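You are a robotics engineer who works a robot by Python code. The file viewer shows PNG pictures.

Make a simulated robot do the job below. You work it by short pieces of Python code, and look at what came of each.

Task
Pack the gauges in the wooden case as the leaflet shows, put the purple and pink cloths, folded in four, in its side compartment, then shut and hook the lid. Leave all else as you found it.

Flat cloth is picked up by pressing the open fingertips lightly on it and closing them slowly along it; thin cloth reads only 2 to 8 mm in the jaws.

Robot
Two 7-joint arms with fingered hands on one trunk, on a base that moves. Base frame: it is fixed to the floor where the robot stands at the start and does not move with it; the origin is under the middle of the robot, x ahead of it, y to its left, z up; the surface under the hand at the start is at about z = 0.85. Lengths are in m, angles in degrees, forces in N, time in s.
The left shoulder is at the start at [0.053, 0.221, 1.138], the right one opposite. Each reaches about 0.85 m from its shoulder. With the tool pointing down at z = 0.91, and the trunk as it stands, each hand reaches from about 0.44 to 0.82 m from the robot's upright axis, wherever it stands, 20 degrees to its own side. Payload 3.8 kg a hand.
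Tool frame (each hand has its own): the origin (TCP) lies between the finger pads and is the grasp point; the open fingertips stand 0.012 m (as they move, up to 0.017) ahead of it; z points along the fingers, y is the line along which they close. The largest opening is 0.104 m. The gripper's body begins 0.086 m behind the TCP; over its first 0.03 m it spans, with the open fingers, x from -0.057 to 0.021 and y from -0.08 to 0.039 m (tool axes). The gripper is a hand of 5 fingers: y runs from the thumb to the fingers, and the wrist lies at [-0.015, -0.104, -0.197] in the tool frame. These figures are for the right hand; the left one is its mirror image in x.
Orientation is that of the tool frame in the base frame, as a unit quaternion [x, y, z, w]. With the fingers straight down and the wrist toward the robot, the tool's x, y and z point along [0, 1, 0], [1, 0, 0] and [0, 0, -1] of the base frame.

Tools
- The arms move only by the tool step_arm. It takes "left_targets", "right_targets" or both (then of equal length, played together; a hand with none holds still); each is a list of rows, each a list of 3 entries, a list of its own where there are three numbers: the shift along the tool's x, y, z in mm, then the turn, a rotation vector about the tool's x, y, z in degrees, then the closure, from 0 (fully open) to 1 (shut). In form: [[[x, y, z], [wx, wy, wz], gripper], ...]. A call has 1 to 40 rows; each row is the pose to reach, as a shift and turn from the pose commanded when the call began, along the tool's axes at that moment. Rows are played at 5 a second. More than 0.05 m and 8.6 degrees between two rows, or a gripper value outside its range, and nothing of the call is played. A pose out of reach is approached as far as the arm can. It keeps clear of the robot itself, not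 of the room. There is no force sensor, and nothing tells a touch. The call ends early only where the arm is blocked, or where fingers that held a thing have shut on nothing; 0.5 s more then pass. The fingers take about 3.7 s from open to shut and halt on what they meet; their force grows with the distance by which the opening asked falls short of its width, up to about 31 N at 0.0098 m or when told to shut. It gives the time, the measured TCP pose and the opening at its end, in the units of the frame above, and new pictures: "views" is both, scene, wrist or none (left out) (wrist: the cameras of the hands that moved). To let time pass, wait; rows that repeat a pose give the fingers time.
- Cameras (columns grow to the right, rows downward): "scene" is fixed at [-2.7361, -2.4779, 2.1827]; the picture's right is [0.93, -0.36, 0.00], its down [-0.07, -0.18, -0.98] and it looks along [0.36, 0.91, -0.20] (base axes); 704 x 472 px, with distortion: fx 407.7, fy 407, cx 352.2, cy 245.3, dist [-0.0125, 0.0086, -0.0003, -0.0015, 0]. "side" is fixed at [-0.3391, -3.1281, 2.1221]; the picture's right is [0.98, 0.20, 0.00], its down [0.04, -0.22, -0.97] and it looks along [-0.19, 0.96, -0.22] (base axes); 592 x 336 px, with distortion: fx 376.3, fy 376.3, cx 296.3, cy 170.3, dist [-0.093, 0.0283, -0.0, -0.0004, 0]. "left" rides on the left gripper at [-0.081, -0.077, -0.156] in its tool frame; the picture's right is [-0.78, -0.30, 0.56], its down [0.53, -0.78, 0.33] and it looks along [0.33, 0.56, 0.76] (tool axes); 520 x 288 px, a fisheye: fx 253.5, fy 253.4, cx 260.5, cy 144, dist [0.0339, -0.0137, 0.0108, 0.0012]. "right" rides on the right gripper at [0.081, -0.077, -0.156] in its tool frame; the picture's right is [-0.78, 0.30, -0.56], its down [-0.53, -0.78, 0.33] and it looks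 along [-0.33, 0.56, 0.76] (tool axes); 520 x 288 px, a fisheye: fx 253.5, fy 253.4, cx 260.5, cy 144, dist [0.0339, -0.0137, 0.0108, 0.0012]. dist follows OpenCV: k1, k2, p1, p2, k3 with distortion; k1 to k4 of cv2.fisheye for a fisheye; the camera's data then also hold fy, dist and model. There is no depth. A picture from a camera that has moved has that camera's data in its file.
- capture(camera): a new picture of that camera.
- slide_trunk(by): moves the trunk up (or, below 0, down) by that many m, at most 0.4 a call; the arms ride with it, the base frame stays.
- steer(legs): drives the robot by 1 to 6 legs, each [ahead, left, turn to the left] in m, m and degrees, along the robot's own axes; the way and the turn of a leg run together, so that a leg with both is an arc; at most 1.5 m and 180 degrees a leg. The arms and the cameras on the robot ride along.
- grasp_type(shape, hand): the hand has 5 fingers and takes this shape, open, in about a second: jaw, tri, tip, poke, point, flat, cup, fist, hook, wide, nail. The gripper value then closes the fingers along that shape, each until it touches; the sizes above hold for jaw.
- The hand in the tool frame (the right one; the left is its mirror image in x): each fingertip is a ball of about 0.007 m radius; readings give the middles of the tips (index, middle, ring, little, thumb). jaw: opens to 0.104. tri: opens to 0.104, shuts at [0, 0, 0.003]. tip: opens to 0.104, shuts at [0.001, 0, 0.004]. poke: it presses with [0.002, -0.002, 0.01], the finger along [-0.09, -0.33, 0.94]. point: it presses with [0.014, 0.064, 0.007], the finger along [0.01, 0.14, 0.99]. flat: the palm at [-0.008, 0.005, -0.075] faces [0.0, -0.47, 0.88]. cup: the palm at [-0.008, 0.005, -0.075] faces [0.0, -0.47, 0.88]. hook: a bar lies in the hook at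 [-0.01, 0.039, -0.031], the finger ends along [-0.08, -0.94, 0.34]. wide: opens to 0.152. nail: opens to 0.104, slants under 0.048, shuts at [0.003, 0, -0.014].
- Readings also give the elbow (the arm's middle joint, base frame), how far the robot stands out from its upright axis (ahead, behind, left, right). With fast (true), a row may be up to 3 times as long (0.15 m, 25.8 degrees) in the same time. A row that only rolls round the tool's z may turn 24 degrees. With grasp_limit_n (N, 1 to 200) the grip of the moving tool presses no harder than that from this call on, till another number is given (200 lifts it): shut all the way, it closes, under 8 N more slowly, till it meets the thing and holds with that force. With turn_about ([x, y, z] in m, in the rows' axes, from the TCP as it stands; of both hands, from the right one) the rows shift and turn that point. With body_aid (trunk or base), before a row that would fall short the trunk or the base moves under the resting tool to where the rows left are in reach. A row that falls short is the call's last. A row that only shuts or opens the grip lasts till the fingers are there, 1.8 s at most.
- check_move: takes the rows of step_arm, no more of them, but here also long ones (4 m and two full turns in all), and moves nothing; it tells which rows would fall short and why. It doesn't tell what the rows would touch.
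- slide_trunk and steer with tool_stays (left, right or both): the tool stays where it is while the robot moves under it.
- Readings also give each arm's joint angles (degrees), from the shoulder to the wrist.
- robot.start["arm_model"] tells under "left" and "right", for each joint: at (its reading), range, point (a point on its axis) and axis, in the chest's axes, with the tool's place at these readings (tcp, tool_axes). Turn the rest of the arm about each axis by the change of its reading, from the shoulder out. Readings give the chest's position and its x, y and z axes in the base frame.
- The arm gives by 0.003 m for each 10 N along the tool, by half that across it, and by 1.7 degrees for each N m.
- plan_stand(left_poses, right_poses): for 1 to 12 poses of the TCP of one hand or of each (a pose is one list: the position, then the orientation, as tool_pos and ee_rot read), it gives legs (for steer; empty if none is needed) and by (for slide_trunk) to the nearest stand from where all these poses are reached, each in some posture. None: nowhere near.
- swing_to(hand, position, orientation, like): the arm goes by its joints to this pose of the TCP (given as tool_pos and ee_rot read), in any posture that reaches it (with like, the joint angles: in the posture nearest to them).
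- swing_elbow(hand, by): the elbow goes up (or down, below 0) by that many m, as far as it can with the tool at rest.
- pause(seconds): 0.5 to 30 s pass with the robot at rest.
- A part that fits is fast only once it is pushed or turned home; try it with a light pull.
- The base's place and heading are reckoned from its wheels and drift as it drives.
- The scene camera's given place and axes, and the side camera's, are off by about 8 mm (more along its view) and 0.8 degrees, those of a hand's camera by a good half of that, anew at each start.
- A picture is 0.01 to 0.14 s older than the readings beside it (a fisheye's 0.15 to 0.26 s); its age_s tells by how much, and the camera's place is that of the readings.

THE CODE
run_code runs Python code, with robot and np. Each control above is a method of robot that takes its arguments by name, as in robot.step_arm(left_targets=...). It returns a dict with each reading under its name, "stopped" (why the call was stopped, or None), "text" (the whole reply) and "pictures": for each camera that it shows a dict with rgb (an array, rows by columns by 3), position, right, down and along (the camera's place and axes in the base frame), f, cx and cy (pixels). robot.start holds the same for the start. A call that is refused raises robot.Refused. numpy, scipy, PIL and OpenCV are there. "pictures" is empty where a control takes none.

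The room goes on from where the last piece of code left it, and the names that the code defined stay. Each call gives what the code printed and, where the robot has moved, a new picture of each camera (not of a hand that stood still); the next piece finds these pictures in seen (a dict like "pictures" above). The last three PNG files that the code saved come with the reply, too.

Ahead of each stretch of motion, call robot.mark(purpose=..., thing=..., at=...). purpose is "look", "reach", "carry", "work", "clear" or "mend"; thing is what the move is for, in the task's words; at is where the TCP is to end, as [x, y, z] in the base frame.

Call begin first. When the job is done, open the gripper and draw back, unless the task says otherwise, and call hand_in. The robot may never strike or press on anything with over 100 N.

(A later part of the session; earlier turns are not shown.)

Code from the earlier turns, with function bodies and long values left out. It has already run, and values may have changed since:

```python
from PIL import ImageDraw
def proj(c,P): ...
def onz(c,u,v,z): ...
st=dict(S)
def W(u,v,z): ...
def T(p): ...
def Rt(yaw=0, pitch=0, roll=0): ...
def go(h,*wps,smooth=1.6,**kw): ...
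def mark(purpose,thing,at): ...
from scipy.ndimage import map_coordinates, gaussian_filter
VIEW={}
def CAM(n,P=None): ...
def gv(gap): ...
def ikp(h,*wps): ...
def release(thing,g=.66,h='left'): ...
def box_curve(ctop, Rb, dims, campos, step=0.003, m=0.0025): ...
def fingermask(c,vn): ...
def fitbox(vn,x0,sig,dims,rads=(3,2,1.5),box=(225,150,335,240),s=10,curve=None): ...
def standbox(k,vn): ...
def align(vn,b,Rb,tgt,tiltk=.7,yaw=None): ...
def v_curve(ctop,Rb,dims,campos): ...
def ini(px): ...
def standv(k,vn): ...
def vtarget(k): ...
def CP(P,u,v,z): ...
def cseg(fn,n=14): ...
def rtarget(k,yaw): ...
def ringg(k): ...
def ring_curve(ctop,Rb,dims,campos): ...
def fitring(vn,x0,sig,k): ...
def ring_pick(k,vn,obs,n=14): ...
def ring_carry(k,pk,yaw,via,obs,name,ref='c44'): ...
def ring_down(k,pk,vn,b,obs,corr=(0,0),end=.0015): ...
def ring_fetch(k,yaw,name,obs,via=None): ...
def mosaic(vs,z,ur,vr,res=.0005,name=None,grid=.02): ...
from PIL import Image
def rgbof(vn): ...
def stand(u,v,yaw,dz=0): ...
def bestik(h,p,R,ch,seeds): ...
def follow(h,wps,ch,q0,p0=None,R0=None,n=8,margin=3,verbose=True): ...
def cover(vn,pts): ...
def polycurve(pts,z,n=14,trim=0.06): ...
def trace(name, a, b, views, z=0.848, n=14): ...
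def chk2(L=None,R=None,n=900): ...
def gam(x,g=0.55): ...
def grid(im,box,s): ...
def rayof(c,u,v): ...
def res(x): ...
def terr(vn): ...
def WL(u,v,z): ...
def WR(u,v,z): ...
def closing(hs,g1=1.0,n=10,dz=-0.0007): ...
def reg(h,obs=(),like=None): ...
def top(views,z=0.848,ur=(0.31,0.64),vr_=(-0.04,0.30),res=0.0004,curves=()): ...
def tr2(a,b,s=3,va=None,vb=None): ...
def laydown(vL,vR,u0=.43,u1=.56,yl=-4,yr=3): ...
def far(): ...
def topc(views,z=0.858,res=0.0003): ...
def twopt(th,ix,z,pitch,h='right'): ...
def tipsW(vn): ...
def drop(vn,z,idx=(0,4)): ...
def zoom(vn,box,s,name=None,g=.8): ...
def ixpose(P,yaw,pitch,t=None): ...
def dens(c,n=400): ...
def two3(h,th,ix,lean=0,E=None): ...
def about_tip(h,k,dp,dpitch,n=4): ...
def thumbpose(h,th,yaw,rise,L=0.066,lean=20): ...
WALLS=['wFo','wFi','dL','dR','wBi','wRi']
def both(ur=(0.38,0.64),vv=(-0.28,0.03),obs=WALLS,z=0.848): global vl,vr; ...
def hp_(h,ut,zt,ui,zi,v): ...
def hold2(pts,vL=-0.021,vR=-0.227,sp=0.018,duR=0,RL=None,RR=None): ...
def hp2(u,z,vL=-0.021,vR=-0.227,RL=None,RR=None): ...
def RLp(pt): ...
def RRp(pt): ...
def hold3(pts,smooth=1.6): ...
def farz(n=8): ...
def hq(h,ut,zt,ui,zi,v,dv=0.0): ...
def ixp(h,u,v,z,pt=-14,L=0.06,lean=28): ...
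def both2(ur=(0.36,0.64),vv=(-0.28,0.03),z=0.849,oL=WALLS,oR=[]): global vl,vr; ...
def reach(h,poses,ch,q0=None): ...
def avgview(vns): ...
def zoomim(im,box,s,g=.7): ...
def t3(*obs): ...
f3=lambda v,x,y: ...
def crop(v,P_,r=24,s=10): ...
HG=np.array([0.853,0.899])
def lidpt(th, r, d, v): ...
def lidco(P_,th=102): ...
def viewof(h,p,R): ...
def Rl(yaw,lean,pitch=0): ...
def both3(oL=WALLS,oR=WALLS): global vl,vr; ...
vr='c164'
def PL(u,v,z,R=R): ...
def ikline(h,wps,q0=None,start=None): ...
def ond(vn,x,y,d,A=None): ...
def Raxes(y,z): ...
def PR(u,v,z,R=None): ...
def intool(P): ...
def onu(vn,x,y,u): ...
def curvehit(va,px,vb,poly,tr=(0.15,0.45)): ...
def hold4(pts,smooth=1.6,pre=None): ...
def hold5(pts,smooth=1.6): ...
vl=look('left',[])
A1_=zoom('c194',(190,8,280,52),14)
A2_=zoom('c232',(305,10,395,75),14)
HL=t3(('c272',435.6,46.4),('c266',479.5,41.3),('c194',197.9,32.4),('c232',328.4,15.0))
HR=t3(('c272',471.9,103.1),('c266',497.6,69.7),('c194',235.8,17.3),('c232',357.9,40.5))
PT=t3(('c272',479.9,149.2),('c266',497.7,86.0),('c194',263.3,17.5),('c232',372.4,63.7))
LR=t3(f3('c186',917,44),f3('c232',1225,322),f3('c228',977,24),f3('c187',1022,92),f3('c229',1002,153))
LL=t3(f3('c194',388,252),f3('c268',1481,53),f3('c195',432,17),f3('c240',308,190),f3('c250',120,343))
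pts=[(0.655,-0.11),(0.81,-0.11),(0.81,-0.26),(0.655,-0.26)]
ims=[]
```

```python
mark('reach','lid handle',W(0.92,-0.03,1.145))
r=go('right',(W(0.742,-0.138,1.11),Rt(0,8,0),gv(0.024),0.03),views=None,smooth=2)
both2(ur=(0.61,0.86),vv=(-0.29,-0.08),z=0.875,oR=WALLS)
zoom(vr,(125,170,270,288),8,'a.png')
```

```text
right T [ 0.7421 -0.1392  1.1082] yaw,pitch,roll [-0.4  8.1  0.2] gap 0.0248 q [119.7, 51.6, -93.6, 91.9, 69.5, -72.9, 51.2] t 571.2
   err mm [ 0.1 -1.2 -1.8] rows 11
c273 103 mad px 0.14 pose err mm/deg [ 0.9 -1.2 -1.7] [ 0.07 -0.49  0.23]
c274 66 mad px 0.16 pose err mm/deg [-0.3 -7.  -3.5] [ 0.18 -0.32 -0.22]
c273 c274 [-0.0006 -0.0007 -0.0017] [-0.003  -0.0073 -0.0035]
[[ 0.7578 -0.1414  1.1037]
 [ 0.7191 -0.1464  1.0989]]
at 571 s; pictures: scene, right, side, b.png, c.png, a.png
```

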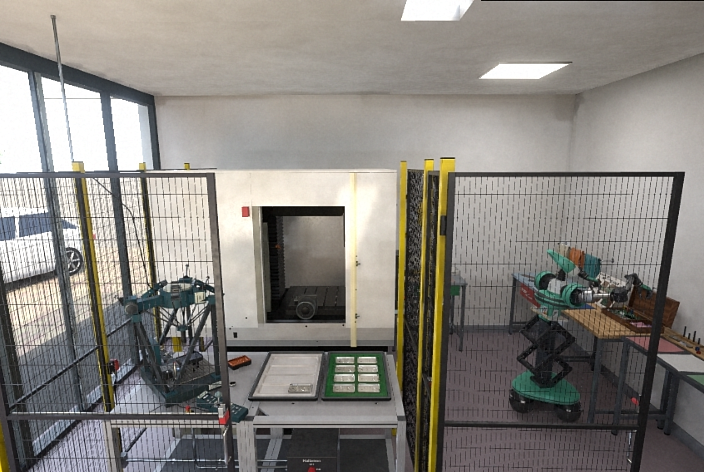

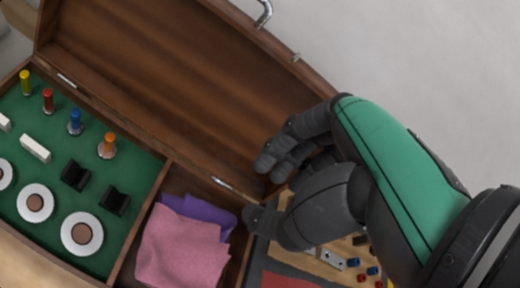

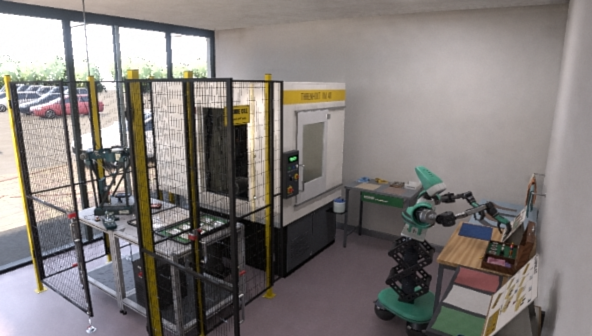

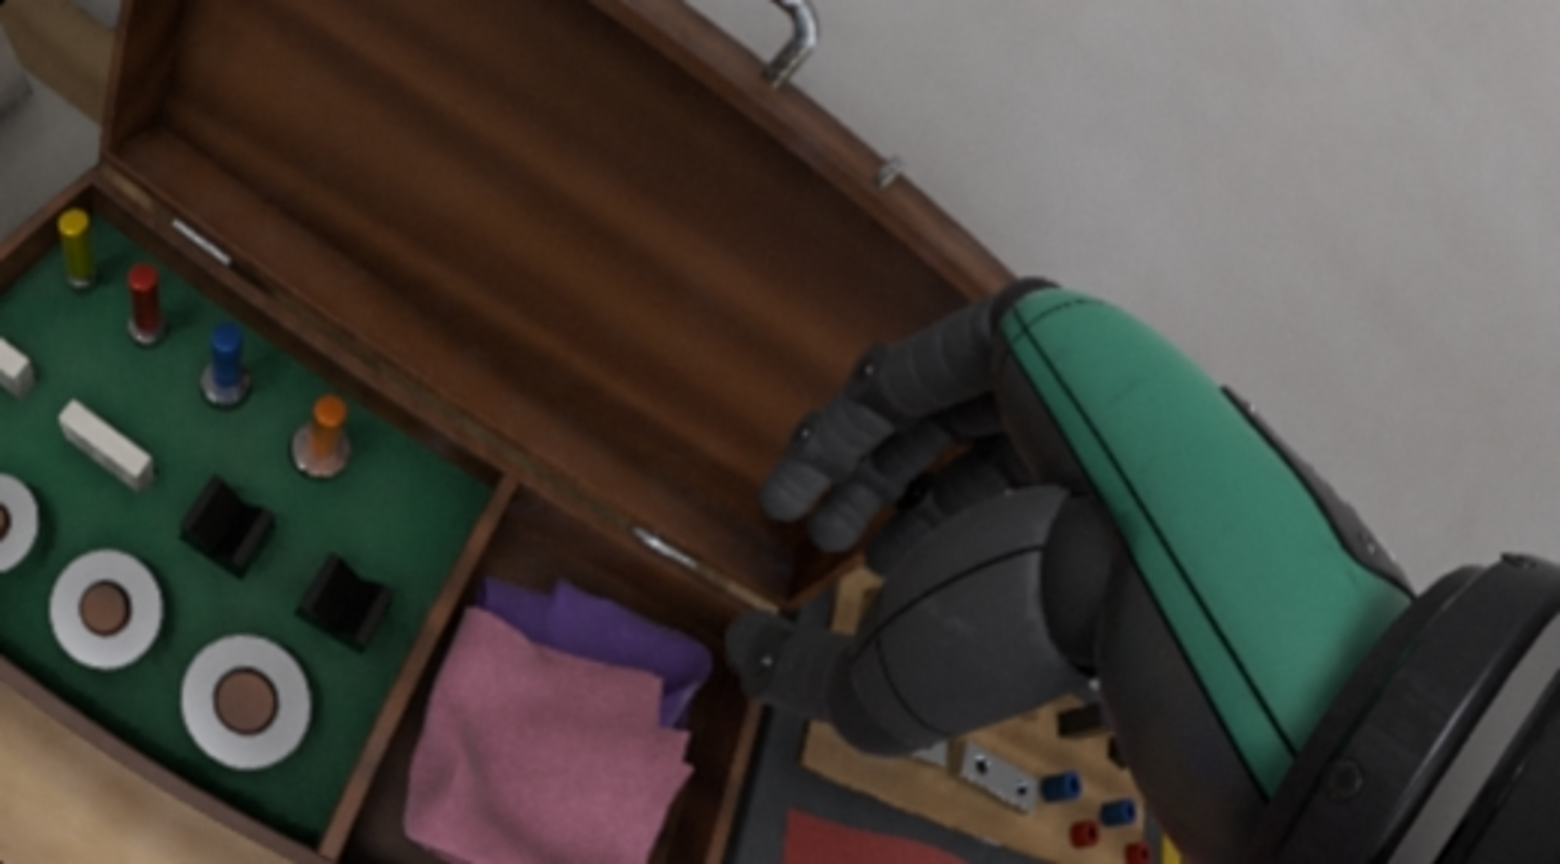

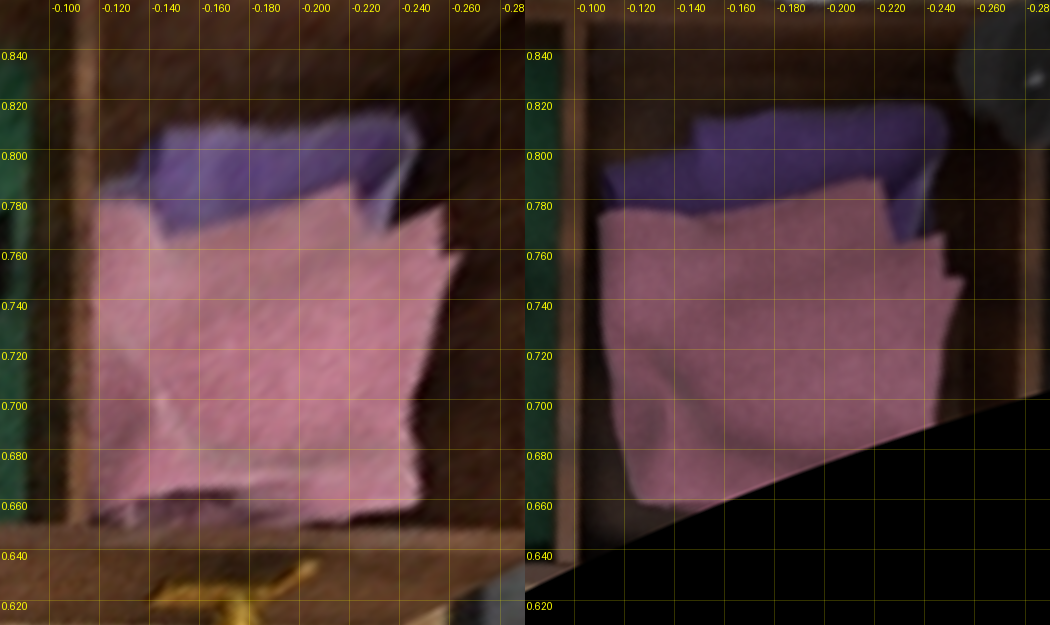

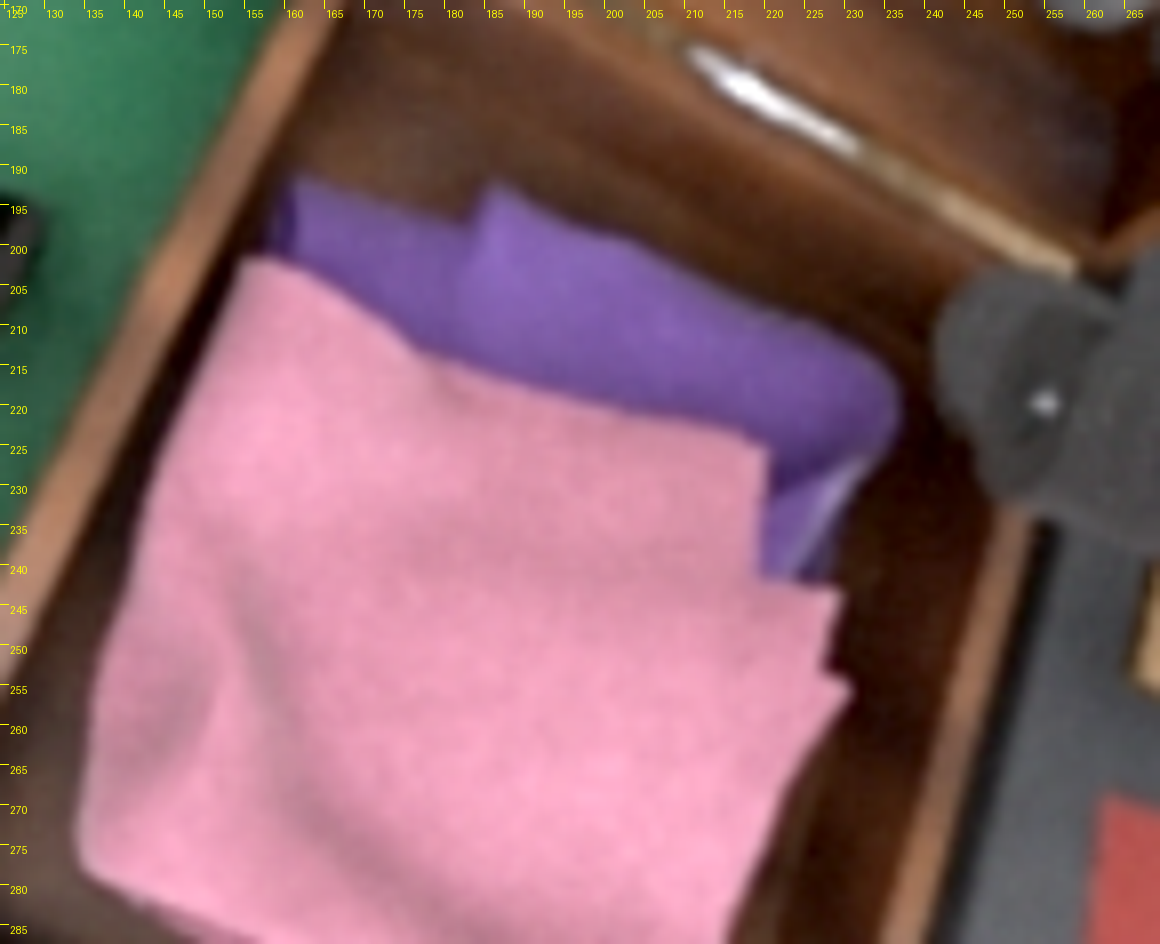

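```python
zoom(vl,(335,35,430,105),13,'a.png')
Ps=[]
for a,b in (((368.8,54.5),(220.5,225)),((382,48.8),(229.5,243.5)),((391,49.2),(231,255.5))):
    P,e=t3((vl,)+a,(vr,)+b);Ps.append(P);print(P,e)
print([np.linalg.norm(Ps[i]-Ps[j]).round(3) for i,j in ((0,1),(0,2),(1,2))])
print('pin tip',t3(f3(vr,897,163),('c272',479.9,149.2),('c266',497.7,86.0),('c194',263.3,17.5)),'post',t3(f3(vr,772,78),('c194',239.9,28.2)))
print('hinge',t3(f3(vr,665,548),f3('c272',930,772),f3('c194',918,286),f3('c195',945,197)),t3(f3(vr,201,241),f3('c272',793,217),f3('c186',245,165),f3('c195',598,231)))
```

```text
[ 0.7912 -0.2207  0.8744] 0.9
[ 0.7629 -0.239   0.8889] 0.7
[ 0.7451 -0.2488  0.8876] 0.1
[np.float64(0.037), np.float64(0.056), np.float64(0.02)]
pin tip (array([ 0.8998, -0.1389,  1.1292]), np.float64(1.3)) post (array([ 0.8913, -0.0826,  1.1269]), np.float64(1.1))
hinge (array([ 0.8468, -0.1902,  0.8999]), np.float64(2.0)) (array([0.8509, 0.1092, 0.8982]), np.float64(2.6))
at 571 s; pictures: a.png
```

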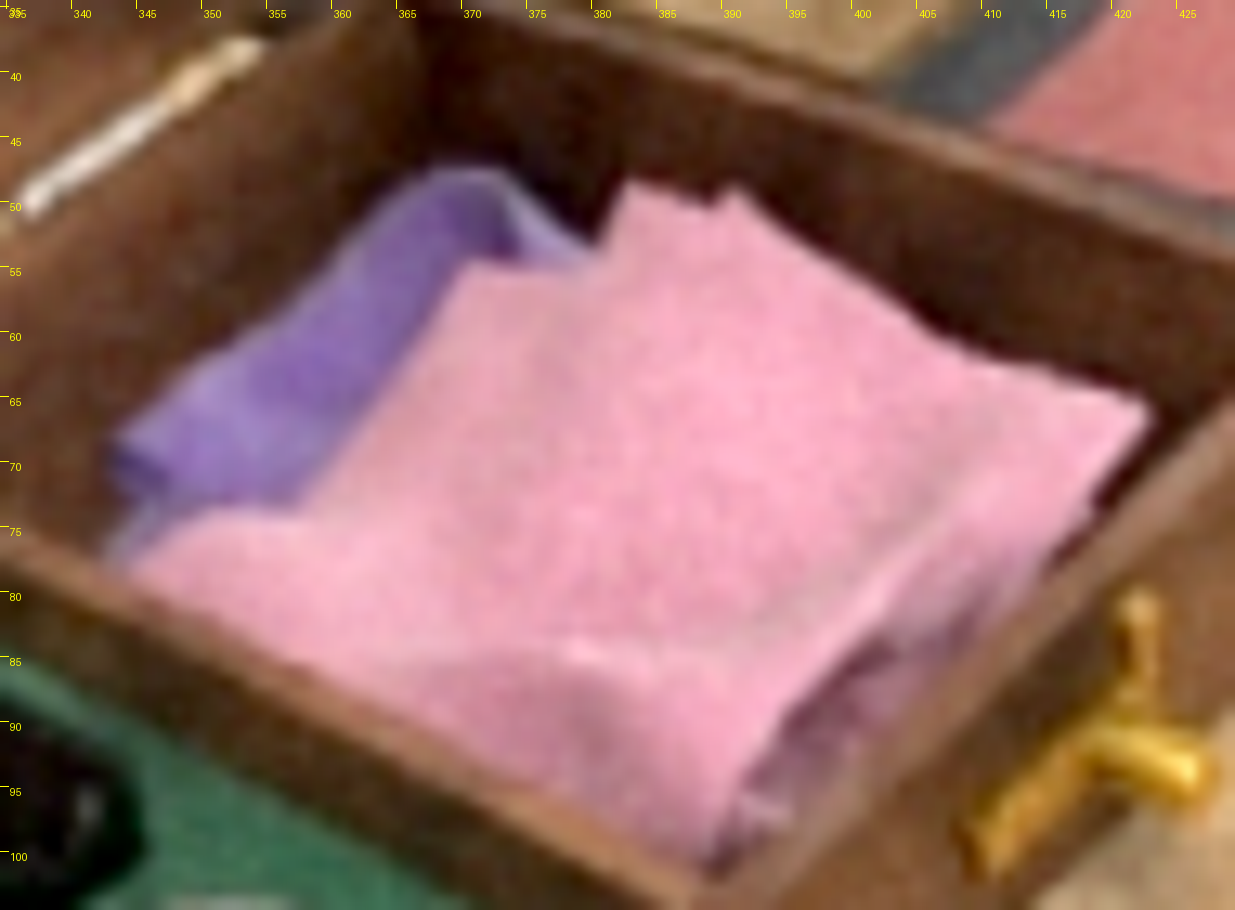

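```python
def avg(h,n=12): return np.mean([robot.capture(camera=h)['pictures'][h]['rgb'].astype(float) for i in range(n)],0)
def zoomA(im,box,s,lo=2,hi=99.8,ch=None,g=1.0,sharp=0.0):
    x0,y0,x1,y1=box;a=im[y0:y1,x0:x1].astype(float)
    if sharp: a=a+sharp*(a-gaussian_filter(a,(1.2,1.2,0)))
    l,h_=np.percentile(a,lo),np.percentile(a,hi);a=np.clip((a-l)/(h_-l),0,1)**g
    I=Image.fromarray((255*a).astype(np.uint8)).resize(((x1-x0)*s,(y1-y0)*s),Image.BICUBIC);d=ImageDraw.Draw(I)
    for x in range(int(np.ceil(x0/5))*5,x1,5): d.line([((x-x0+.5)*s,0),((x-x0+.5)*s,8)],fill='yellow');d.text(((x-x0+.5)*s+2,8),str(x),fill='yellow')
    for y in range(int(np.ceil(y0/5))*5,y1,5): d.line([(0,(y-y0+.5)*s),(8,(y-y0+.5)*s)],fill='yellow');d.text((10,(y-y0+.5)*s),str(y),fill='yellow')
    return I
IL=avg('left',24);IR=avg('right',24)
def pinkz(im,box,s):
    x0,y0,x1,y1=box;a=im[y0:y1,x0:x1];gr=a.mean(2);m=(a[...,0]>a[...,2]*1.05)&(a[...,2]>a[...,1]*1.1)
    gr=gr+1.5*(gr-gaussian_filter(gr,1.5));l,h_=np.percentile(gr[m],4),np.percentile(gr[m],99.5)
    o=np.clip((gr-l)/(h_-l),0,1);t=np.zeros_like(im);t[y0:y1,x0:x1]=o[...,None]*255
    return zoomA(t,box,s,0,100)
pinkz(IL,(335,35,430,105),13).save('a.png');pinkz(IR,(125,180,245,288),9).save('b.png')
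zoom('c272',(135,195,290,288),8,'c.png')
```

```text
at 571 s; pictures: a.png, b.png, c.png
```

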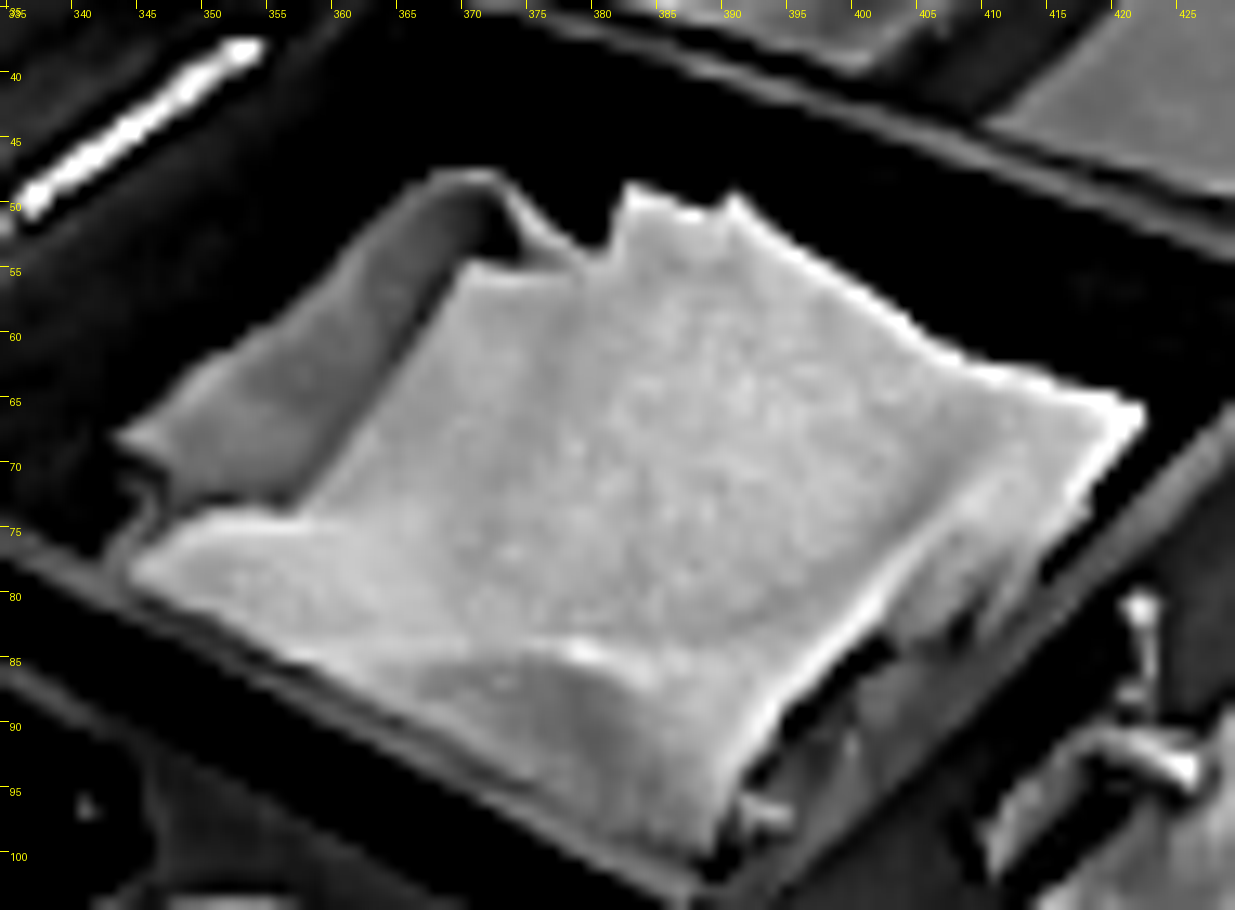

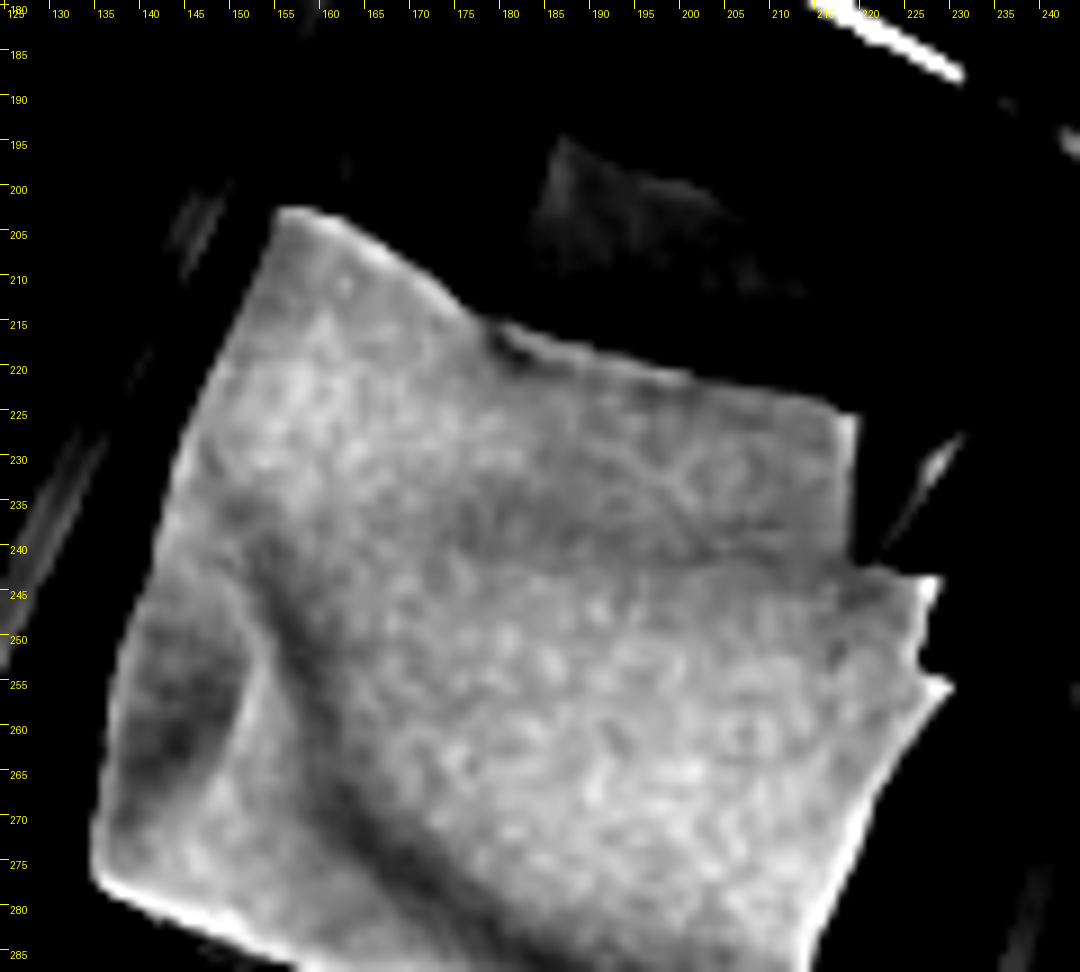

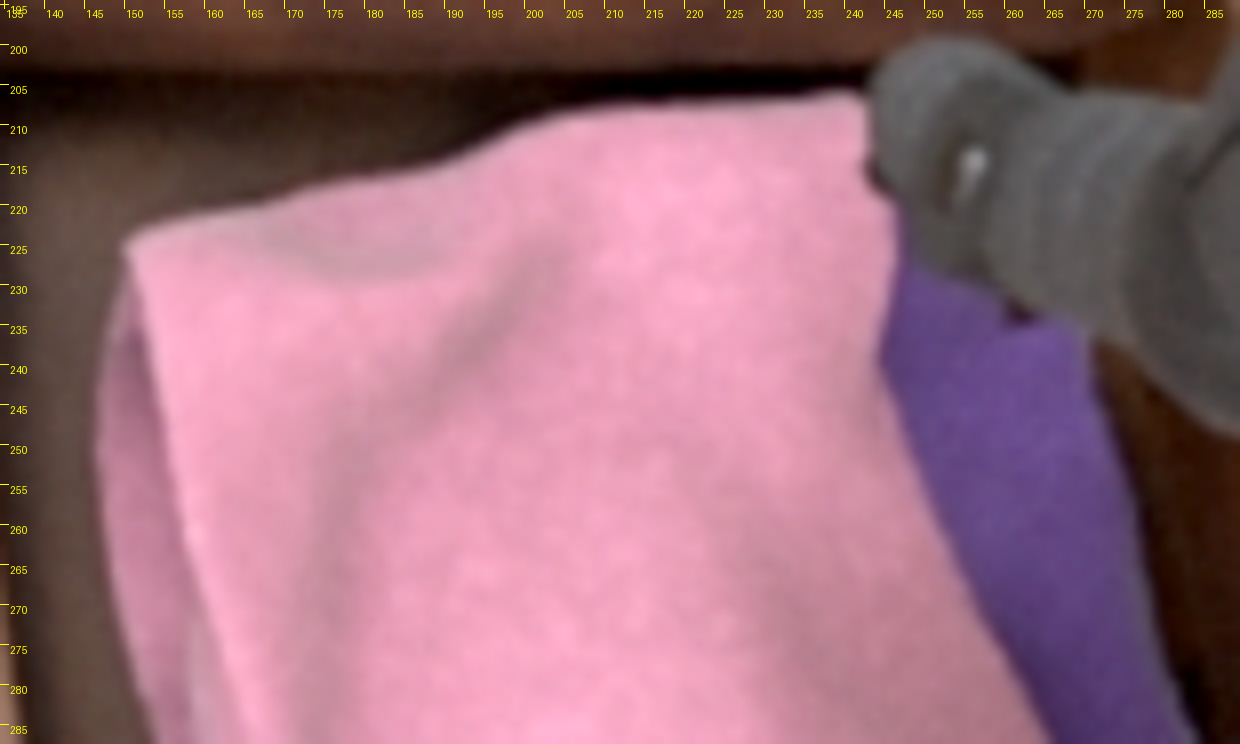

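```python
val274=[(151,237),(155,246),(159,258),(161,269),(168,277),(180,285),(186,288)]
valL=[(372,82.5),(383,83.5),(391,82.5),(397,79),(403,73),(408,67),(410,64)]
for px in ((203,228),(192,238),(180,248),(176,260),(175,275),(175,286)):
    print('valley',px,curvehit('c272',px,'c274',val274,(0.2,0.4)),curvehit('c272',px,vl,valL,(0.2,0.4)))
print('near-left corner',t3(('c272',150,225.5),('c274',135,277.5),(vl,389,100)))
print('far-left corner',t3(('c272',242,206.5),('c274',155,202.5),(vl,344,78.5)))
crestL=[(389,100),(392,93),(396,87.5),(402,81),(407,74),(411,71)]
for px in ((153,240),(157,260),(161,275),(165,287)):
    print('top edge',px,curvehit('c272',px,vl,crestL,(0.2,0.4)))
for z in (0.865,0.875,0.885): print(z,T(onz(CAM(vl),423,66,z)).round(3),T(onz(CAM(vl),408,62,z)).round(3))
print('end edge',[curvehit('c274',px,vl,[(391,49),(398,55),(407,61.5),(415,63.5),(423,66)],(0.3,0.5)) for px in ((222,267),(217,279),(214,287))])
```

```text
valley (203, 228) (array([ 0.7251, -0.1319,  0.8596]), np.float64(1.6)) (array([ 0.7137, -0.1348,  0.8828]), np.float64(1.4))
valley (192, 238) (array([ 0.6992, -0.1443,  0.8828]), np.float64(0.0)) (array([ 0.701 , -0.144 ,  0.8787]), np.float64(0.1))
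valley (180, 248) (array([ 0.6848, -0.1532,  0.8818]), np.float64(0.3)) (array([ 0.6855, -0.1532,  0.8799]), np.float64(0.0))
valley (176, 260) (array([ 0.7013, -0.1647,  0.8173]), np.float64(0.0)) (array([ 0.6797, -0.1648,  0.8786]), np.float64(0.0))
valley (175, 275) (array([ 0.6762, -0.1797,  0.8783]), np.float64(0.1)) (array([ 0.6752, -0.1795,  0.8811]), np.float64(0.1))
valley (175, 286) (array([ 0.6741, -0.1906,  0.8785]), np.float64(0.1)) (array([ 0.6712, -0.1897,  0.8875]), np.float64(0.1))
near-left corner (array([ 0.6605, -0.1265,  0.8672]), np.float64(0.3))
far-left corner (array([ 0.7702, -0.1112,  0.8825]), np.float64(1.8))
top edge (153, 240) (array([ 0.6565, -0.1435,  0.887 ]), np.float64(0.0))
top edge (157, 260) (array([ 0.6575, -0.1628,  0.8879]), np.float64(0.1))
top edge (161, 275) (array([ 0.6587, -0.1772,  0.8895]), np.float64(0.1))
top edge (165, 287) (array([ 0.6607, -0.1889,  0.8894]), np.float64(0.1))
0.865 [ 0.666 -0.259  0.865] [ 0.703 -0.253  0.865]
0.875 [ 0.658 -0.247  0.875] [ 0.694 -0.241  0.875]
0.885 [ 0.651 -0.236  0.885] [ 0.686 -0.23   0.885]
end edge [(array([ 0.722 , -0.2393,  0.8877]), np.float64(0.1)), (array([ 0.7035, -0.2423,  0.8764]), np.float64(0.1)), (array([ 0.6898, -0.2411,  0.8766]), np.float64(0.1))]
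at 571 s; pictures: none, as the robot has not moved
```

```python
RT=Rt(0.5,27,0);gT=gv(0.042);tT=np.array([0,-0.029,0.003])
eR=np.array([-0.003,-0.007,-0.005])
def TH(u,v,z): return W(*(np.array([u,v,z])-eR))-RT@tT
chk2(R=[(TH(0.735,-0.239,0.915),RT),(TH(0.735,-0.239,0.888),RT),(TH(0.756,-0.239,0.888),RT)])
mark('work','pink cloth corners',TH(0.735,-0.239,0.89))
r=go('right',(TH(0.725,-0.232,0.96),RT,gT,0.035),(TH(0.735,-0.239,0.908),RT,gT,0.02),views=None,smooth=2)
both3(oR=WALLS)
print(st['right_fingertips'],np.round(tipsW(vr),4))
zoom(vl,(335,15,430,105),11,'a.png')
```

```text
every row is in reach
--
right T [ 0.7622 -0.2309  0.9293] yaw,pitch,roll [ 0.5 26.8  0.1] gap 0.0421 q [97.5, 70.4, -102.3, 104.2, 21.8, -41.1, 79.2] t 573.6
   err mm [-0.3  0.9  0.5] rows 10
c275 95 mad px 0.12 pose err mm/deg [ 0.6 -1.4 -1.9] [ 0.12 -0.46  0.21]
c276 44 mad px 0.08 pose err mm/deg [-0.3 -9.6 -3.8] [ 0.28 -0.28 -0.47]
c275 c276 [-0.0009 -0.0009 -0.0019] [-0.0033 -0.01   -0.0038]
[[0.542  0.144  1.0698]
 [0.5097 0.1642 1.0613]] [[ 0.7853 -0.2343  0.9349]
 [ 0.7346 -0.2402  0.9101]]
[[0.0067, 0.0278, 0.0036], [-0.0104, 0.0282, 0.0033], [-0.0276, 0.0297, 0.0007], [-0.043, 0.0312, -0.0118], [0.0006, -0.0286, 0.0027]] [[ 0.7853 -0.2343  0.9349]
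 [ 0.7855 -0.2514  0.9352]
 [ 0.7856 -0.2687  0.9381]
 [ 0.7812 -0.2841  0.9498]
 [ 0.7346 -0.2402  0.9101]]
at 574 s; pictures: scene, right, side, b.png, a.png
```

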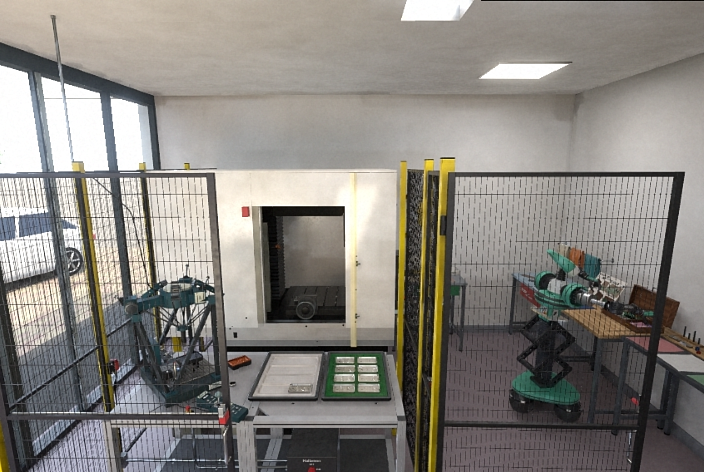

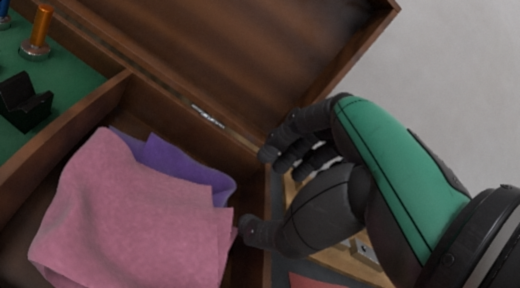

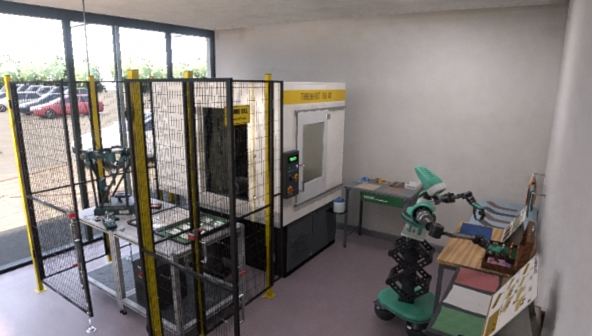

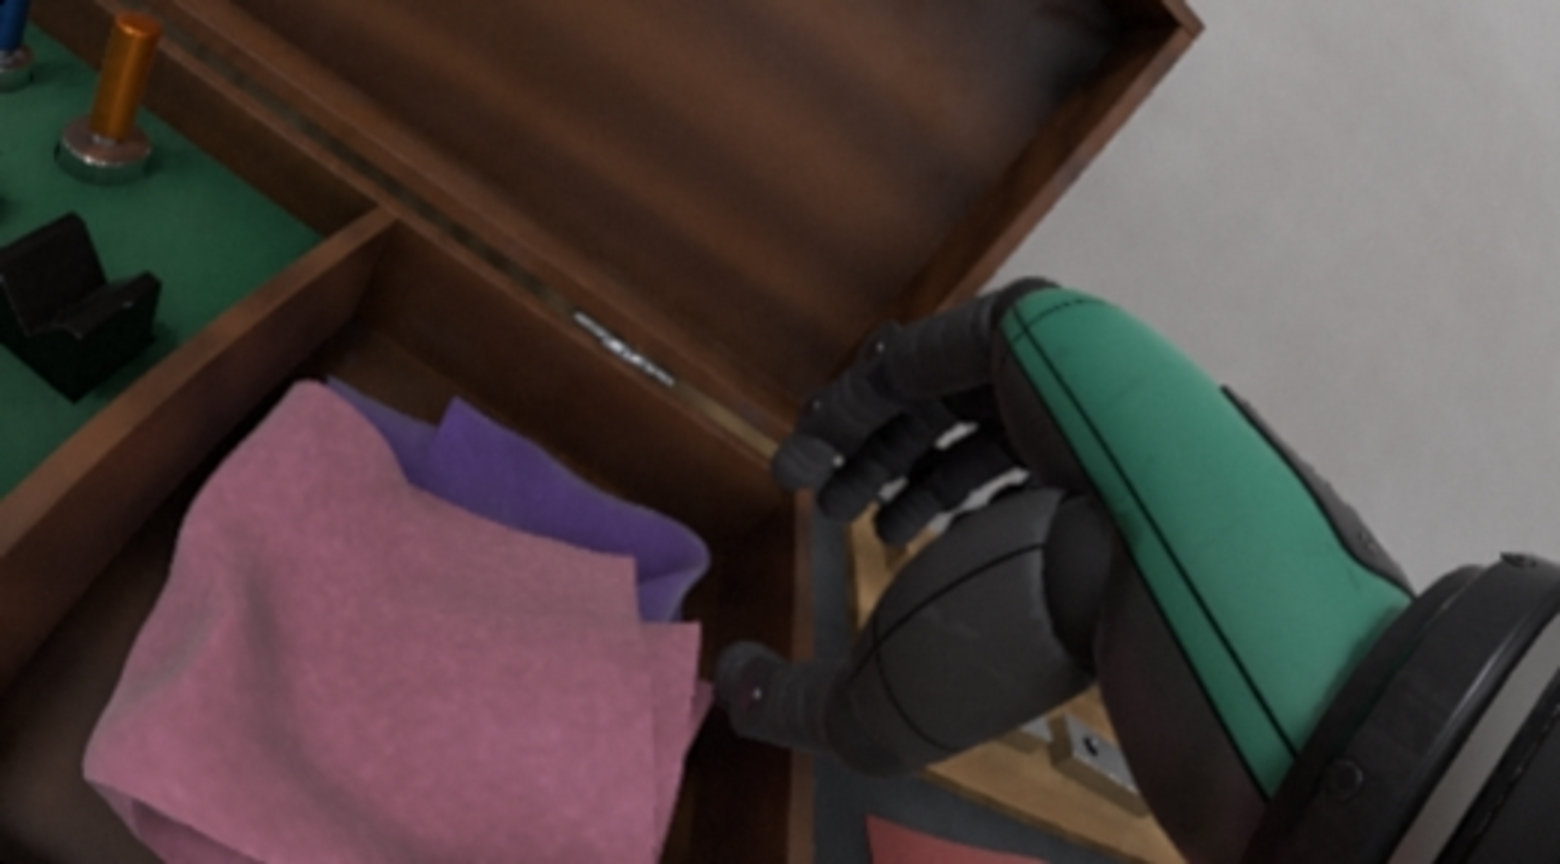

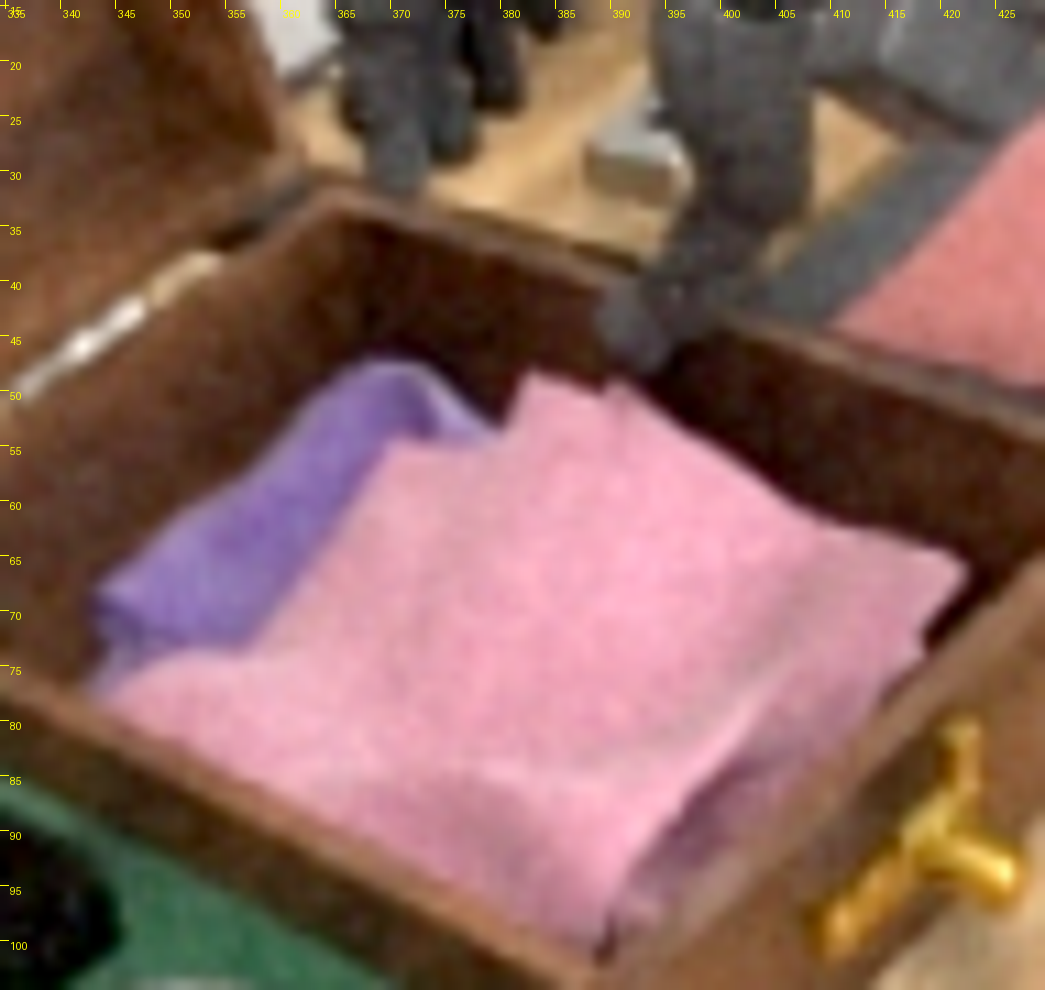

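```python
for nm,a,b in (('a',(368.8,54.5),(634,556)),('b',(382,48.8),(701,622)),('c',(391,49.2),(714,684))):
    print(nm,t3((vl,)+a,f3(vr,*b)))
print('top edge',curvehit(vr,(652/3-.5,700/3-.5),'c274',[(219,240),(218,255),(216,270)],(0.1,0.3)))
eR=terr(vr).copy()
mark('work','pink cloth corners',TH(0.757,-0.238,0.889))
r=go('right',(TH(0.738,-0.2385,0.889),RT,gT,0.008),views=None,smooth=1.0)
both3(oR=WALLS)
print(np.round(tipsW(vr),4)[4])
zoom(vl,(335,15,430,105),11,'a.png')
```

```text
a (array([ 0.7944, -0.2227,  0.8704]), np.float64(0.8))
b (array([ 0.7641, -0.2395,  0.8873]), np.float64(0.1))
c (array([ 0.7391, -0.2416,  0.8934]), np.float64(0.6))
top edge (array([ 0.7322, -0.2289,  0.8861]), np.float64(0.0))
right T [ 0.7658 -0.2283  0.9083] yaw,pitch,roll [ 0.5 26.8  0.1] gap 0.0421 q [94.6, 68.8, -102.1, 102.2, 18.1, -40.1, 82.5] t 574.7
   err mm [-0.  -0.1 -0.4] rows 4
c277 99 mad px 0.14 pose err mm/deg [ 0.5 -1.5 -1.9] [ 0.16 -0.51  0.22]
c278 37 mad px 0.07 pose err mm/deg [ 0.4 -9.9 -2.6] [ 0.32 -0.29 -0.59]
c277 c278 [-0.001  -0.001  -0.0019] [-0.0026 -0.0103 -0.0026]
[[0.5421 0.144  1.0697]
 [0.5097 0.1642 1.0613]] [[ 0.7896 -0.2321  0.9152]
 [ 0.7389 -0.2378  0.8904]]
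[ 0.7389 -0.2378  0.8904]
at 575 s; pictures: scene, right, side, b.png, a.png
```

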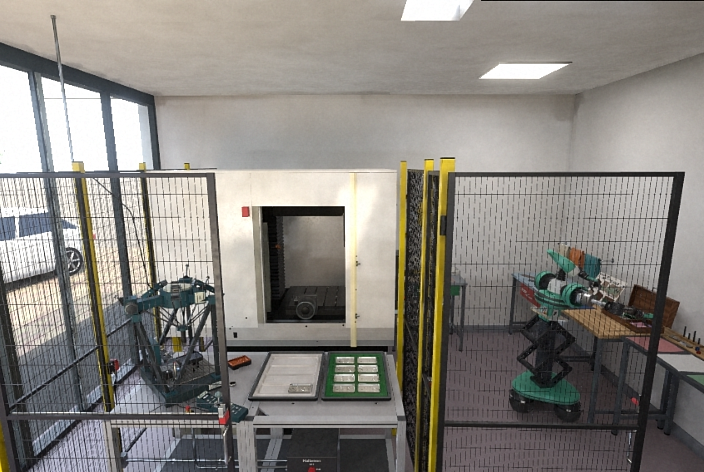

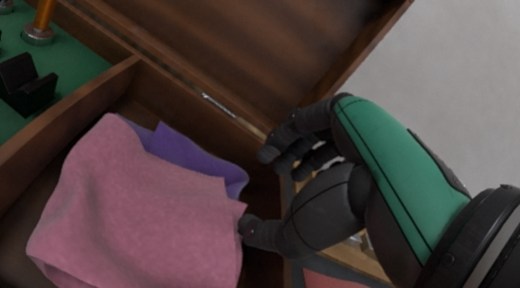

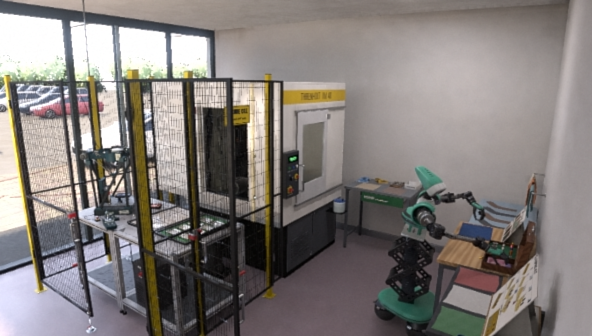

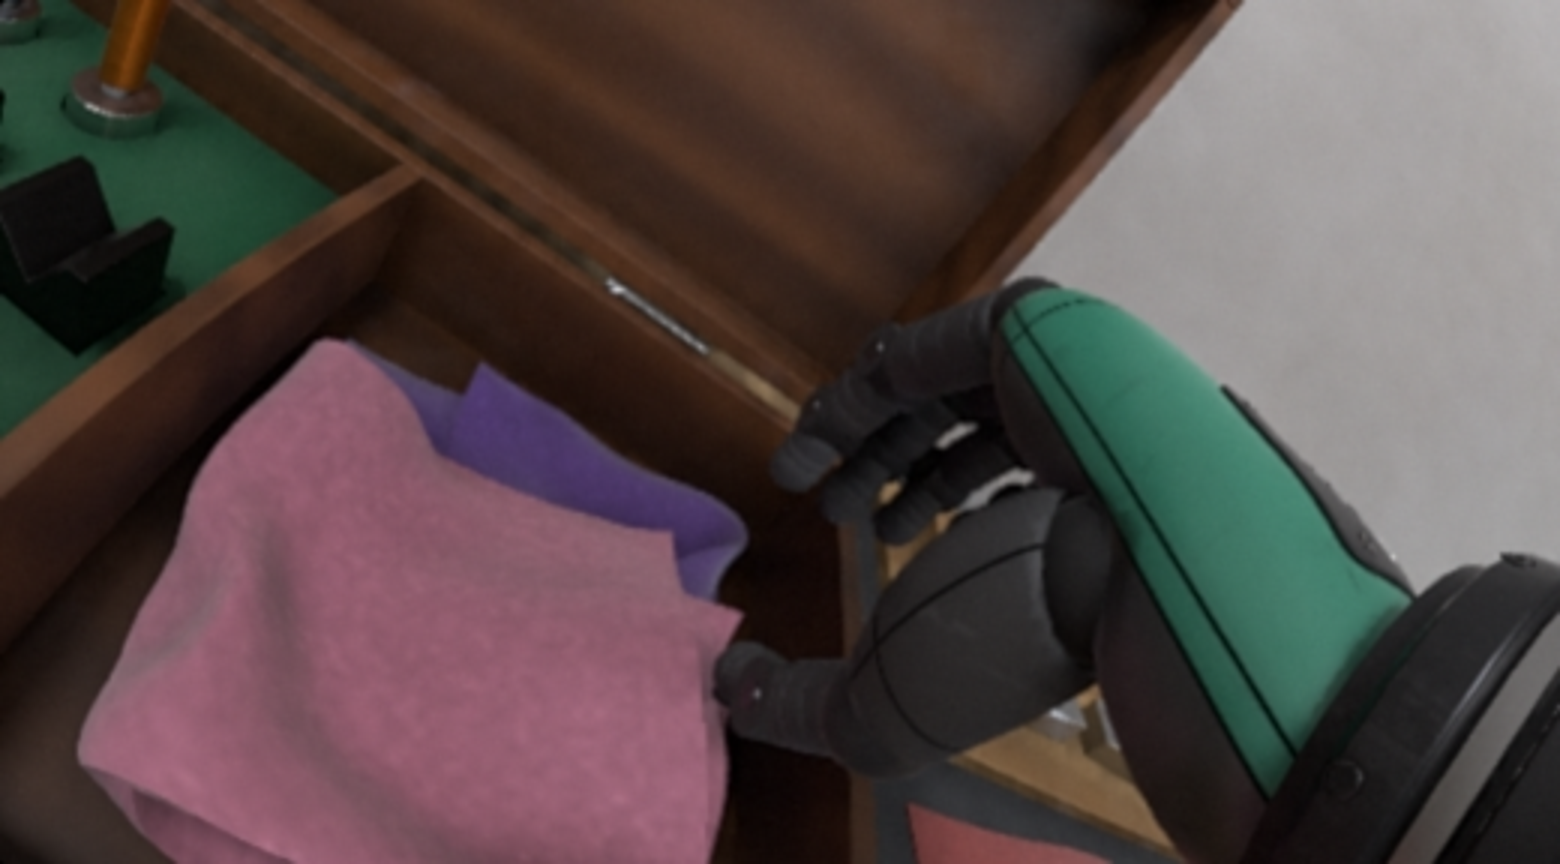

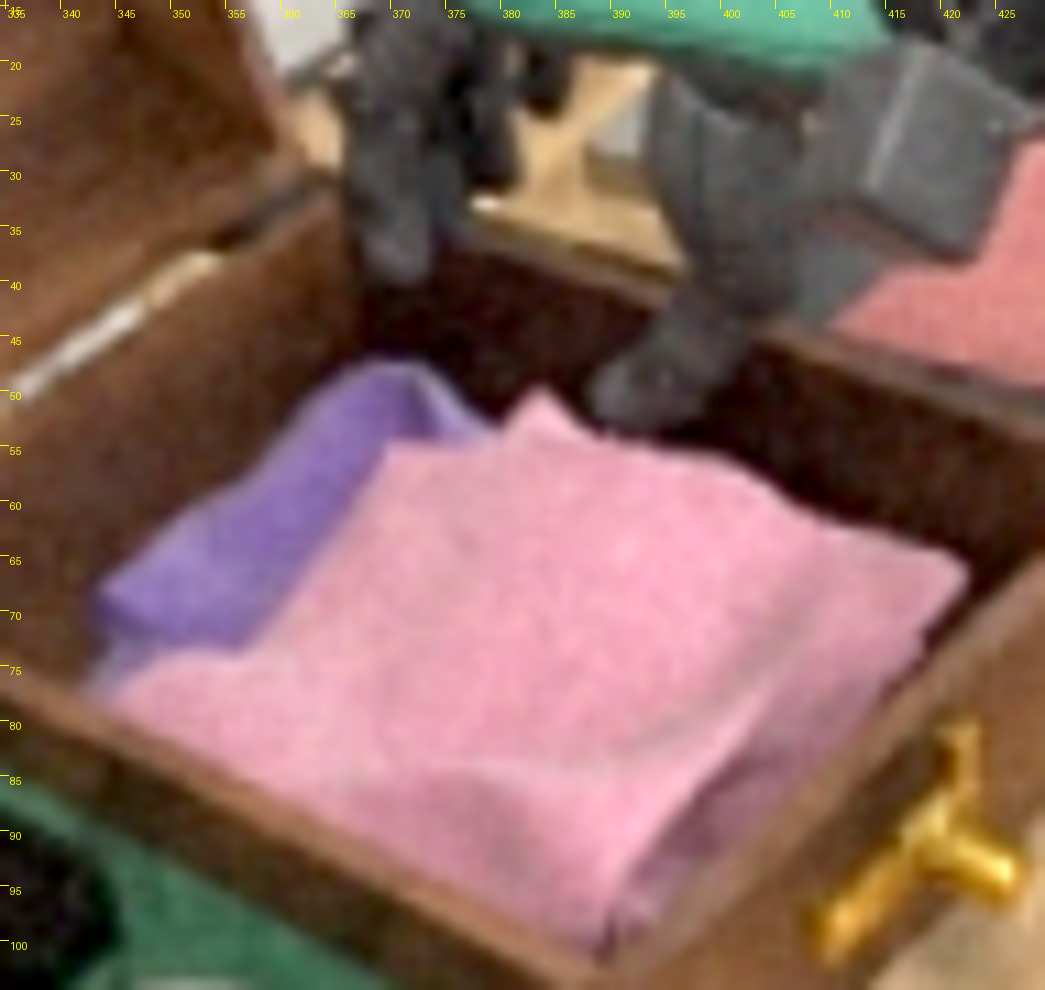

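```python
r=go('right',(TH(0.744,-0.2385,0.8865),RT,gT,0.005),(TH(0.760,-0.2375,0.8865),RT,gT,0.006),views=None,smooth=1.0)
both3(oR=WALLS)
print(np.round(tipsW(vr),4)[4])
zoom(vl,(335,15,430,105),11,'a.png')
```

```text
right T [ 0.788  -0.2262  0.9064] yaw,pitch,roll [ 0.6 27.2  0.1] gap 0.0421 q [93.8, 65.2, -101.4, 96.6, 18.5, -38.2, 82.2] t 576.0
   err mm [0.2 1.  0.2] rows 5
c279 99 mad px 0.13 pose err mm/deg [ 0.3 -1.6 -1.9] [ 0.17 -0.57  0.26]
c280 32 mad px 0.08 pose err mm/deg [ -0.8 -10.8  -5.3] [ 0.3  -0.22 -0.6 ]
c279 c280 [-0.0012 -0.0011 -0.0019] [-0.0038 -0.0113 -0.0053]
[[0.542  0.1439 1.0698]
 [0.5096 0.1641 1.0613]] [[ 0.8106 -0.2309  0.9108]
 [ 0.76   -0.2367  0.8856]]
[ 0.76   -0.2367  0.8856]
at 576 s; pictures: scene, right, side, b.png, a.png
```

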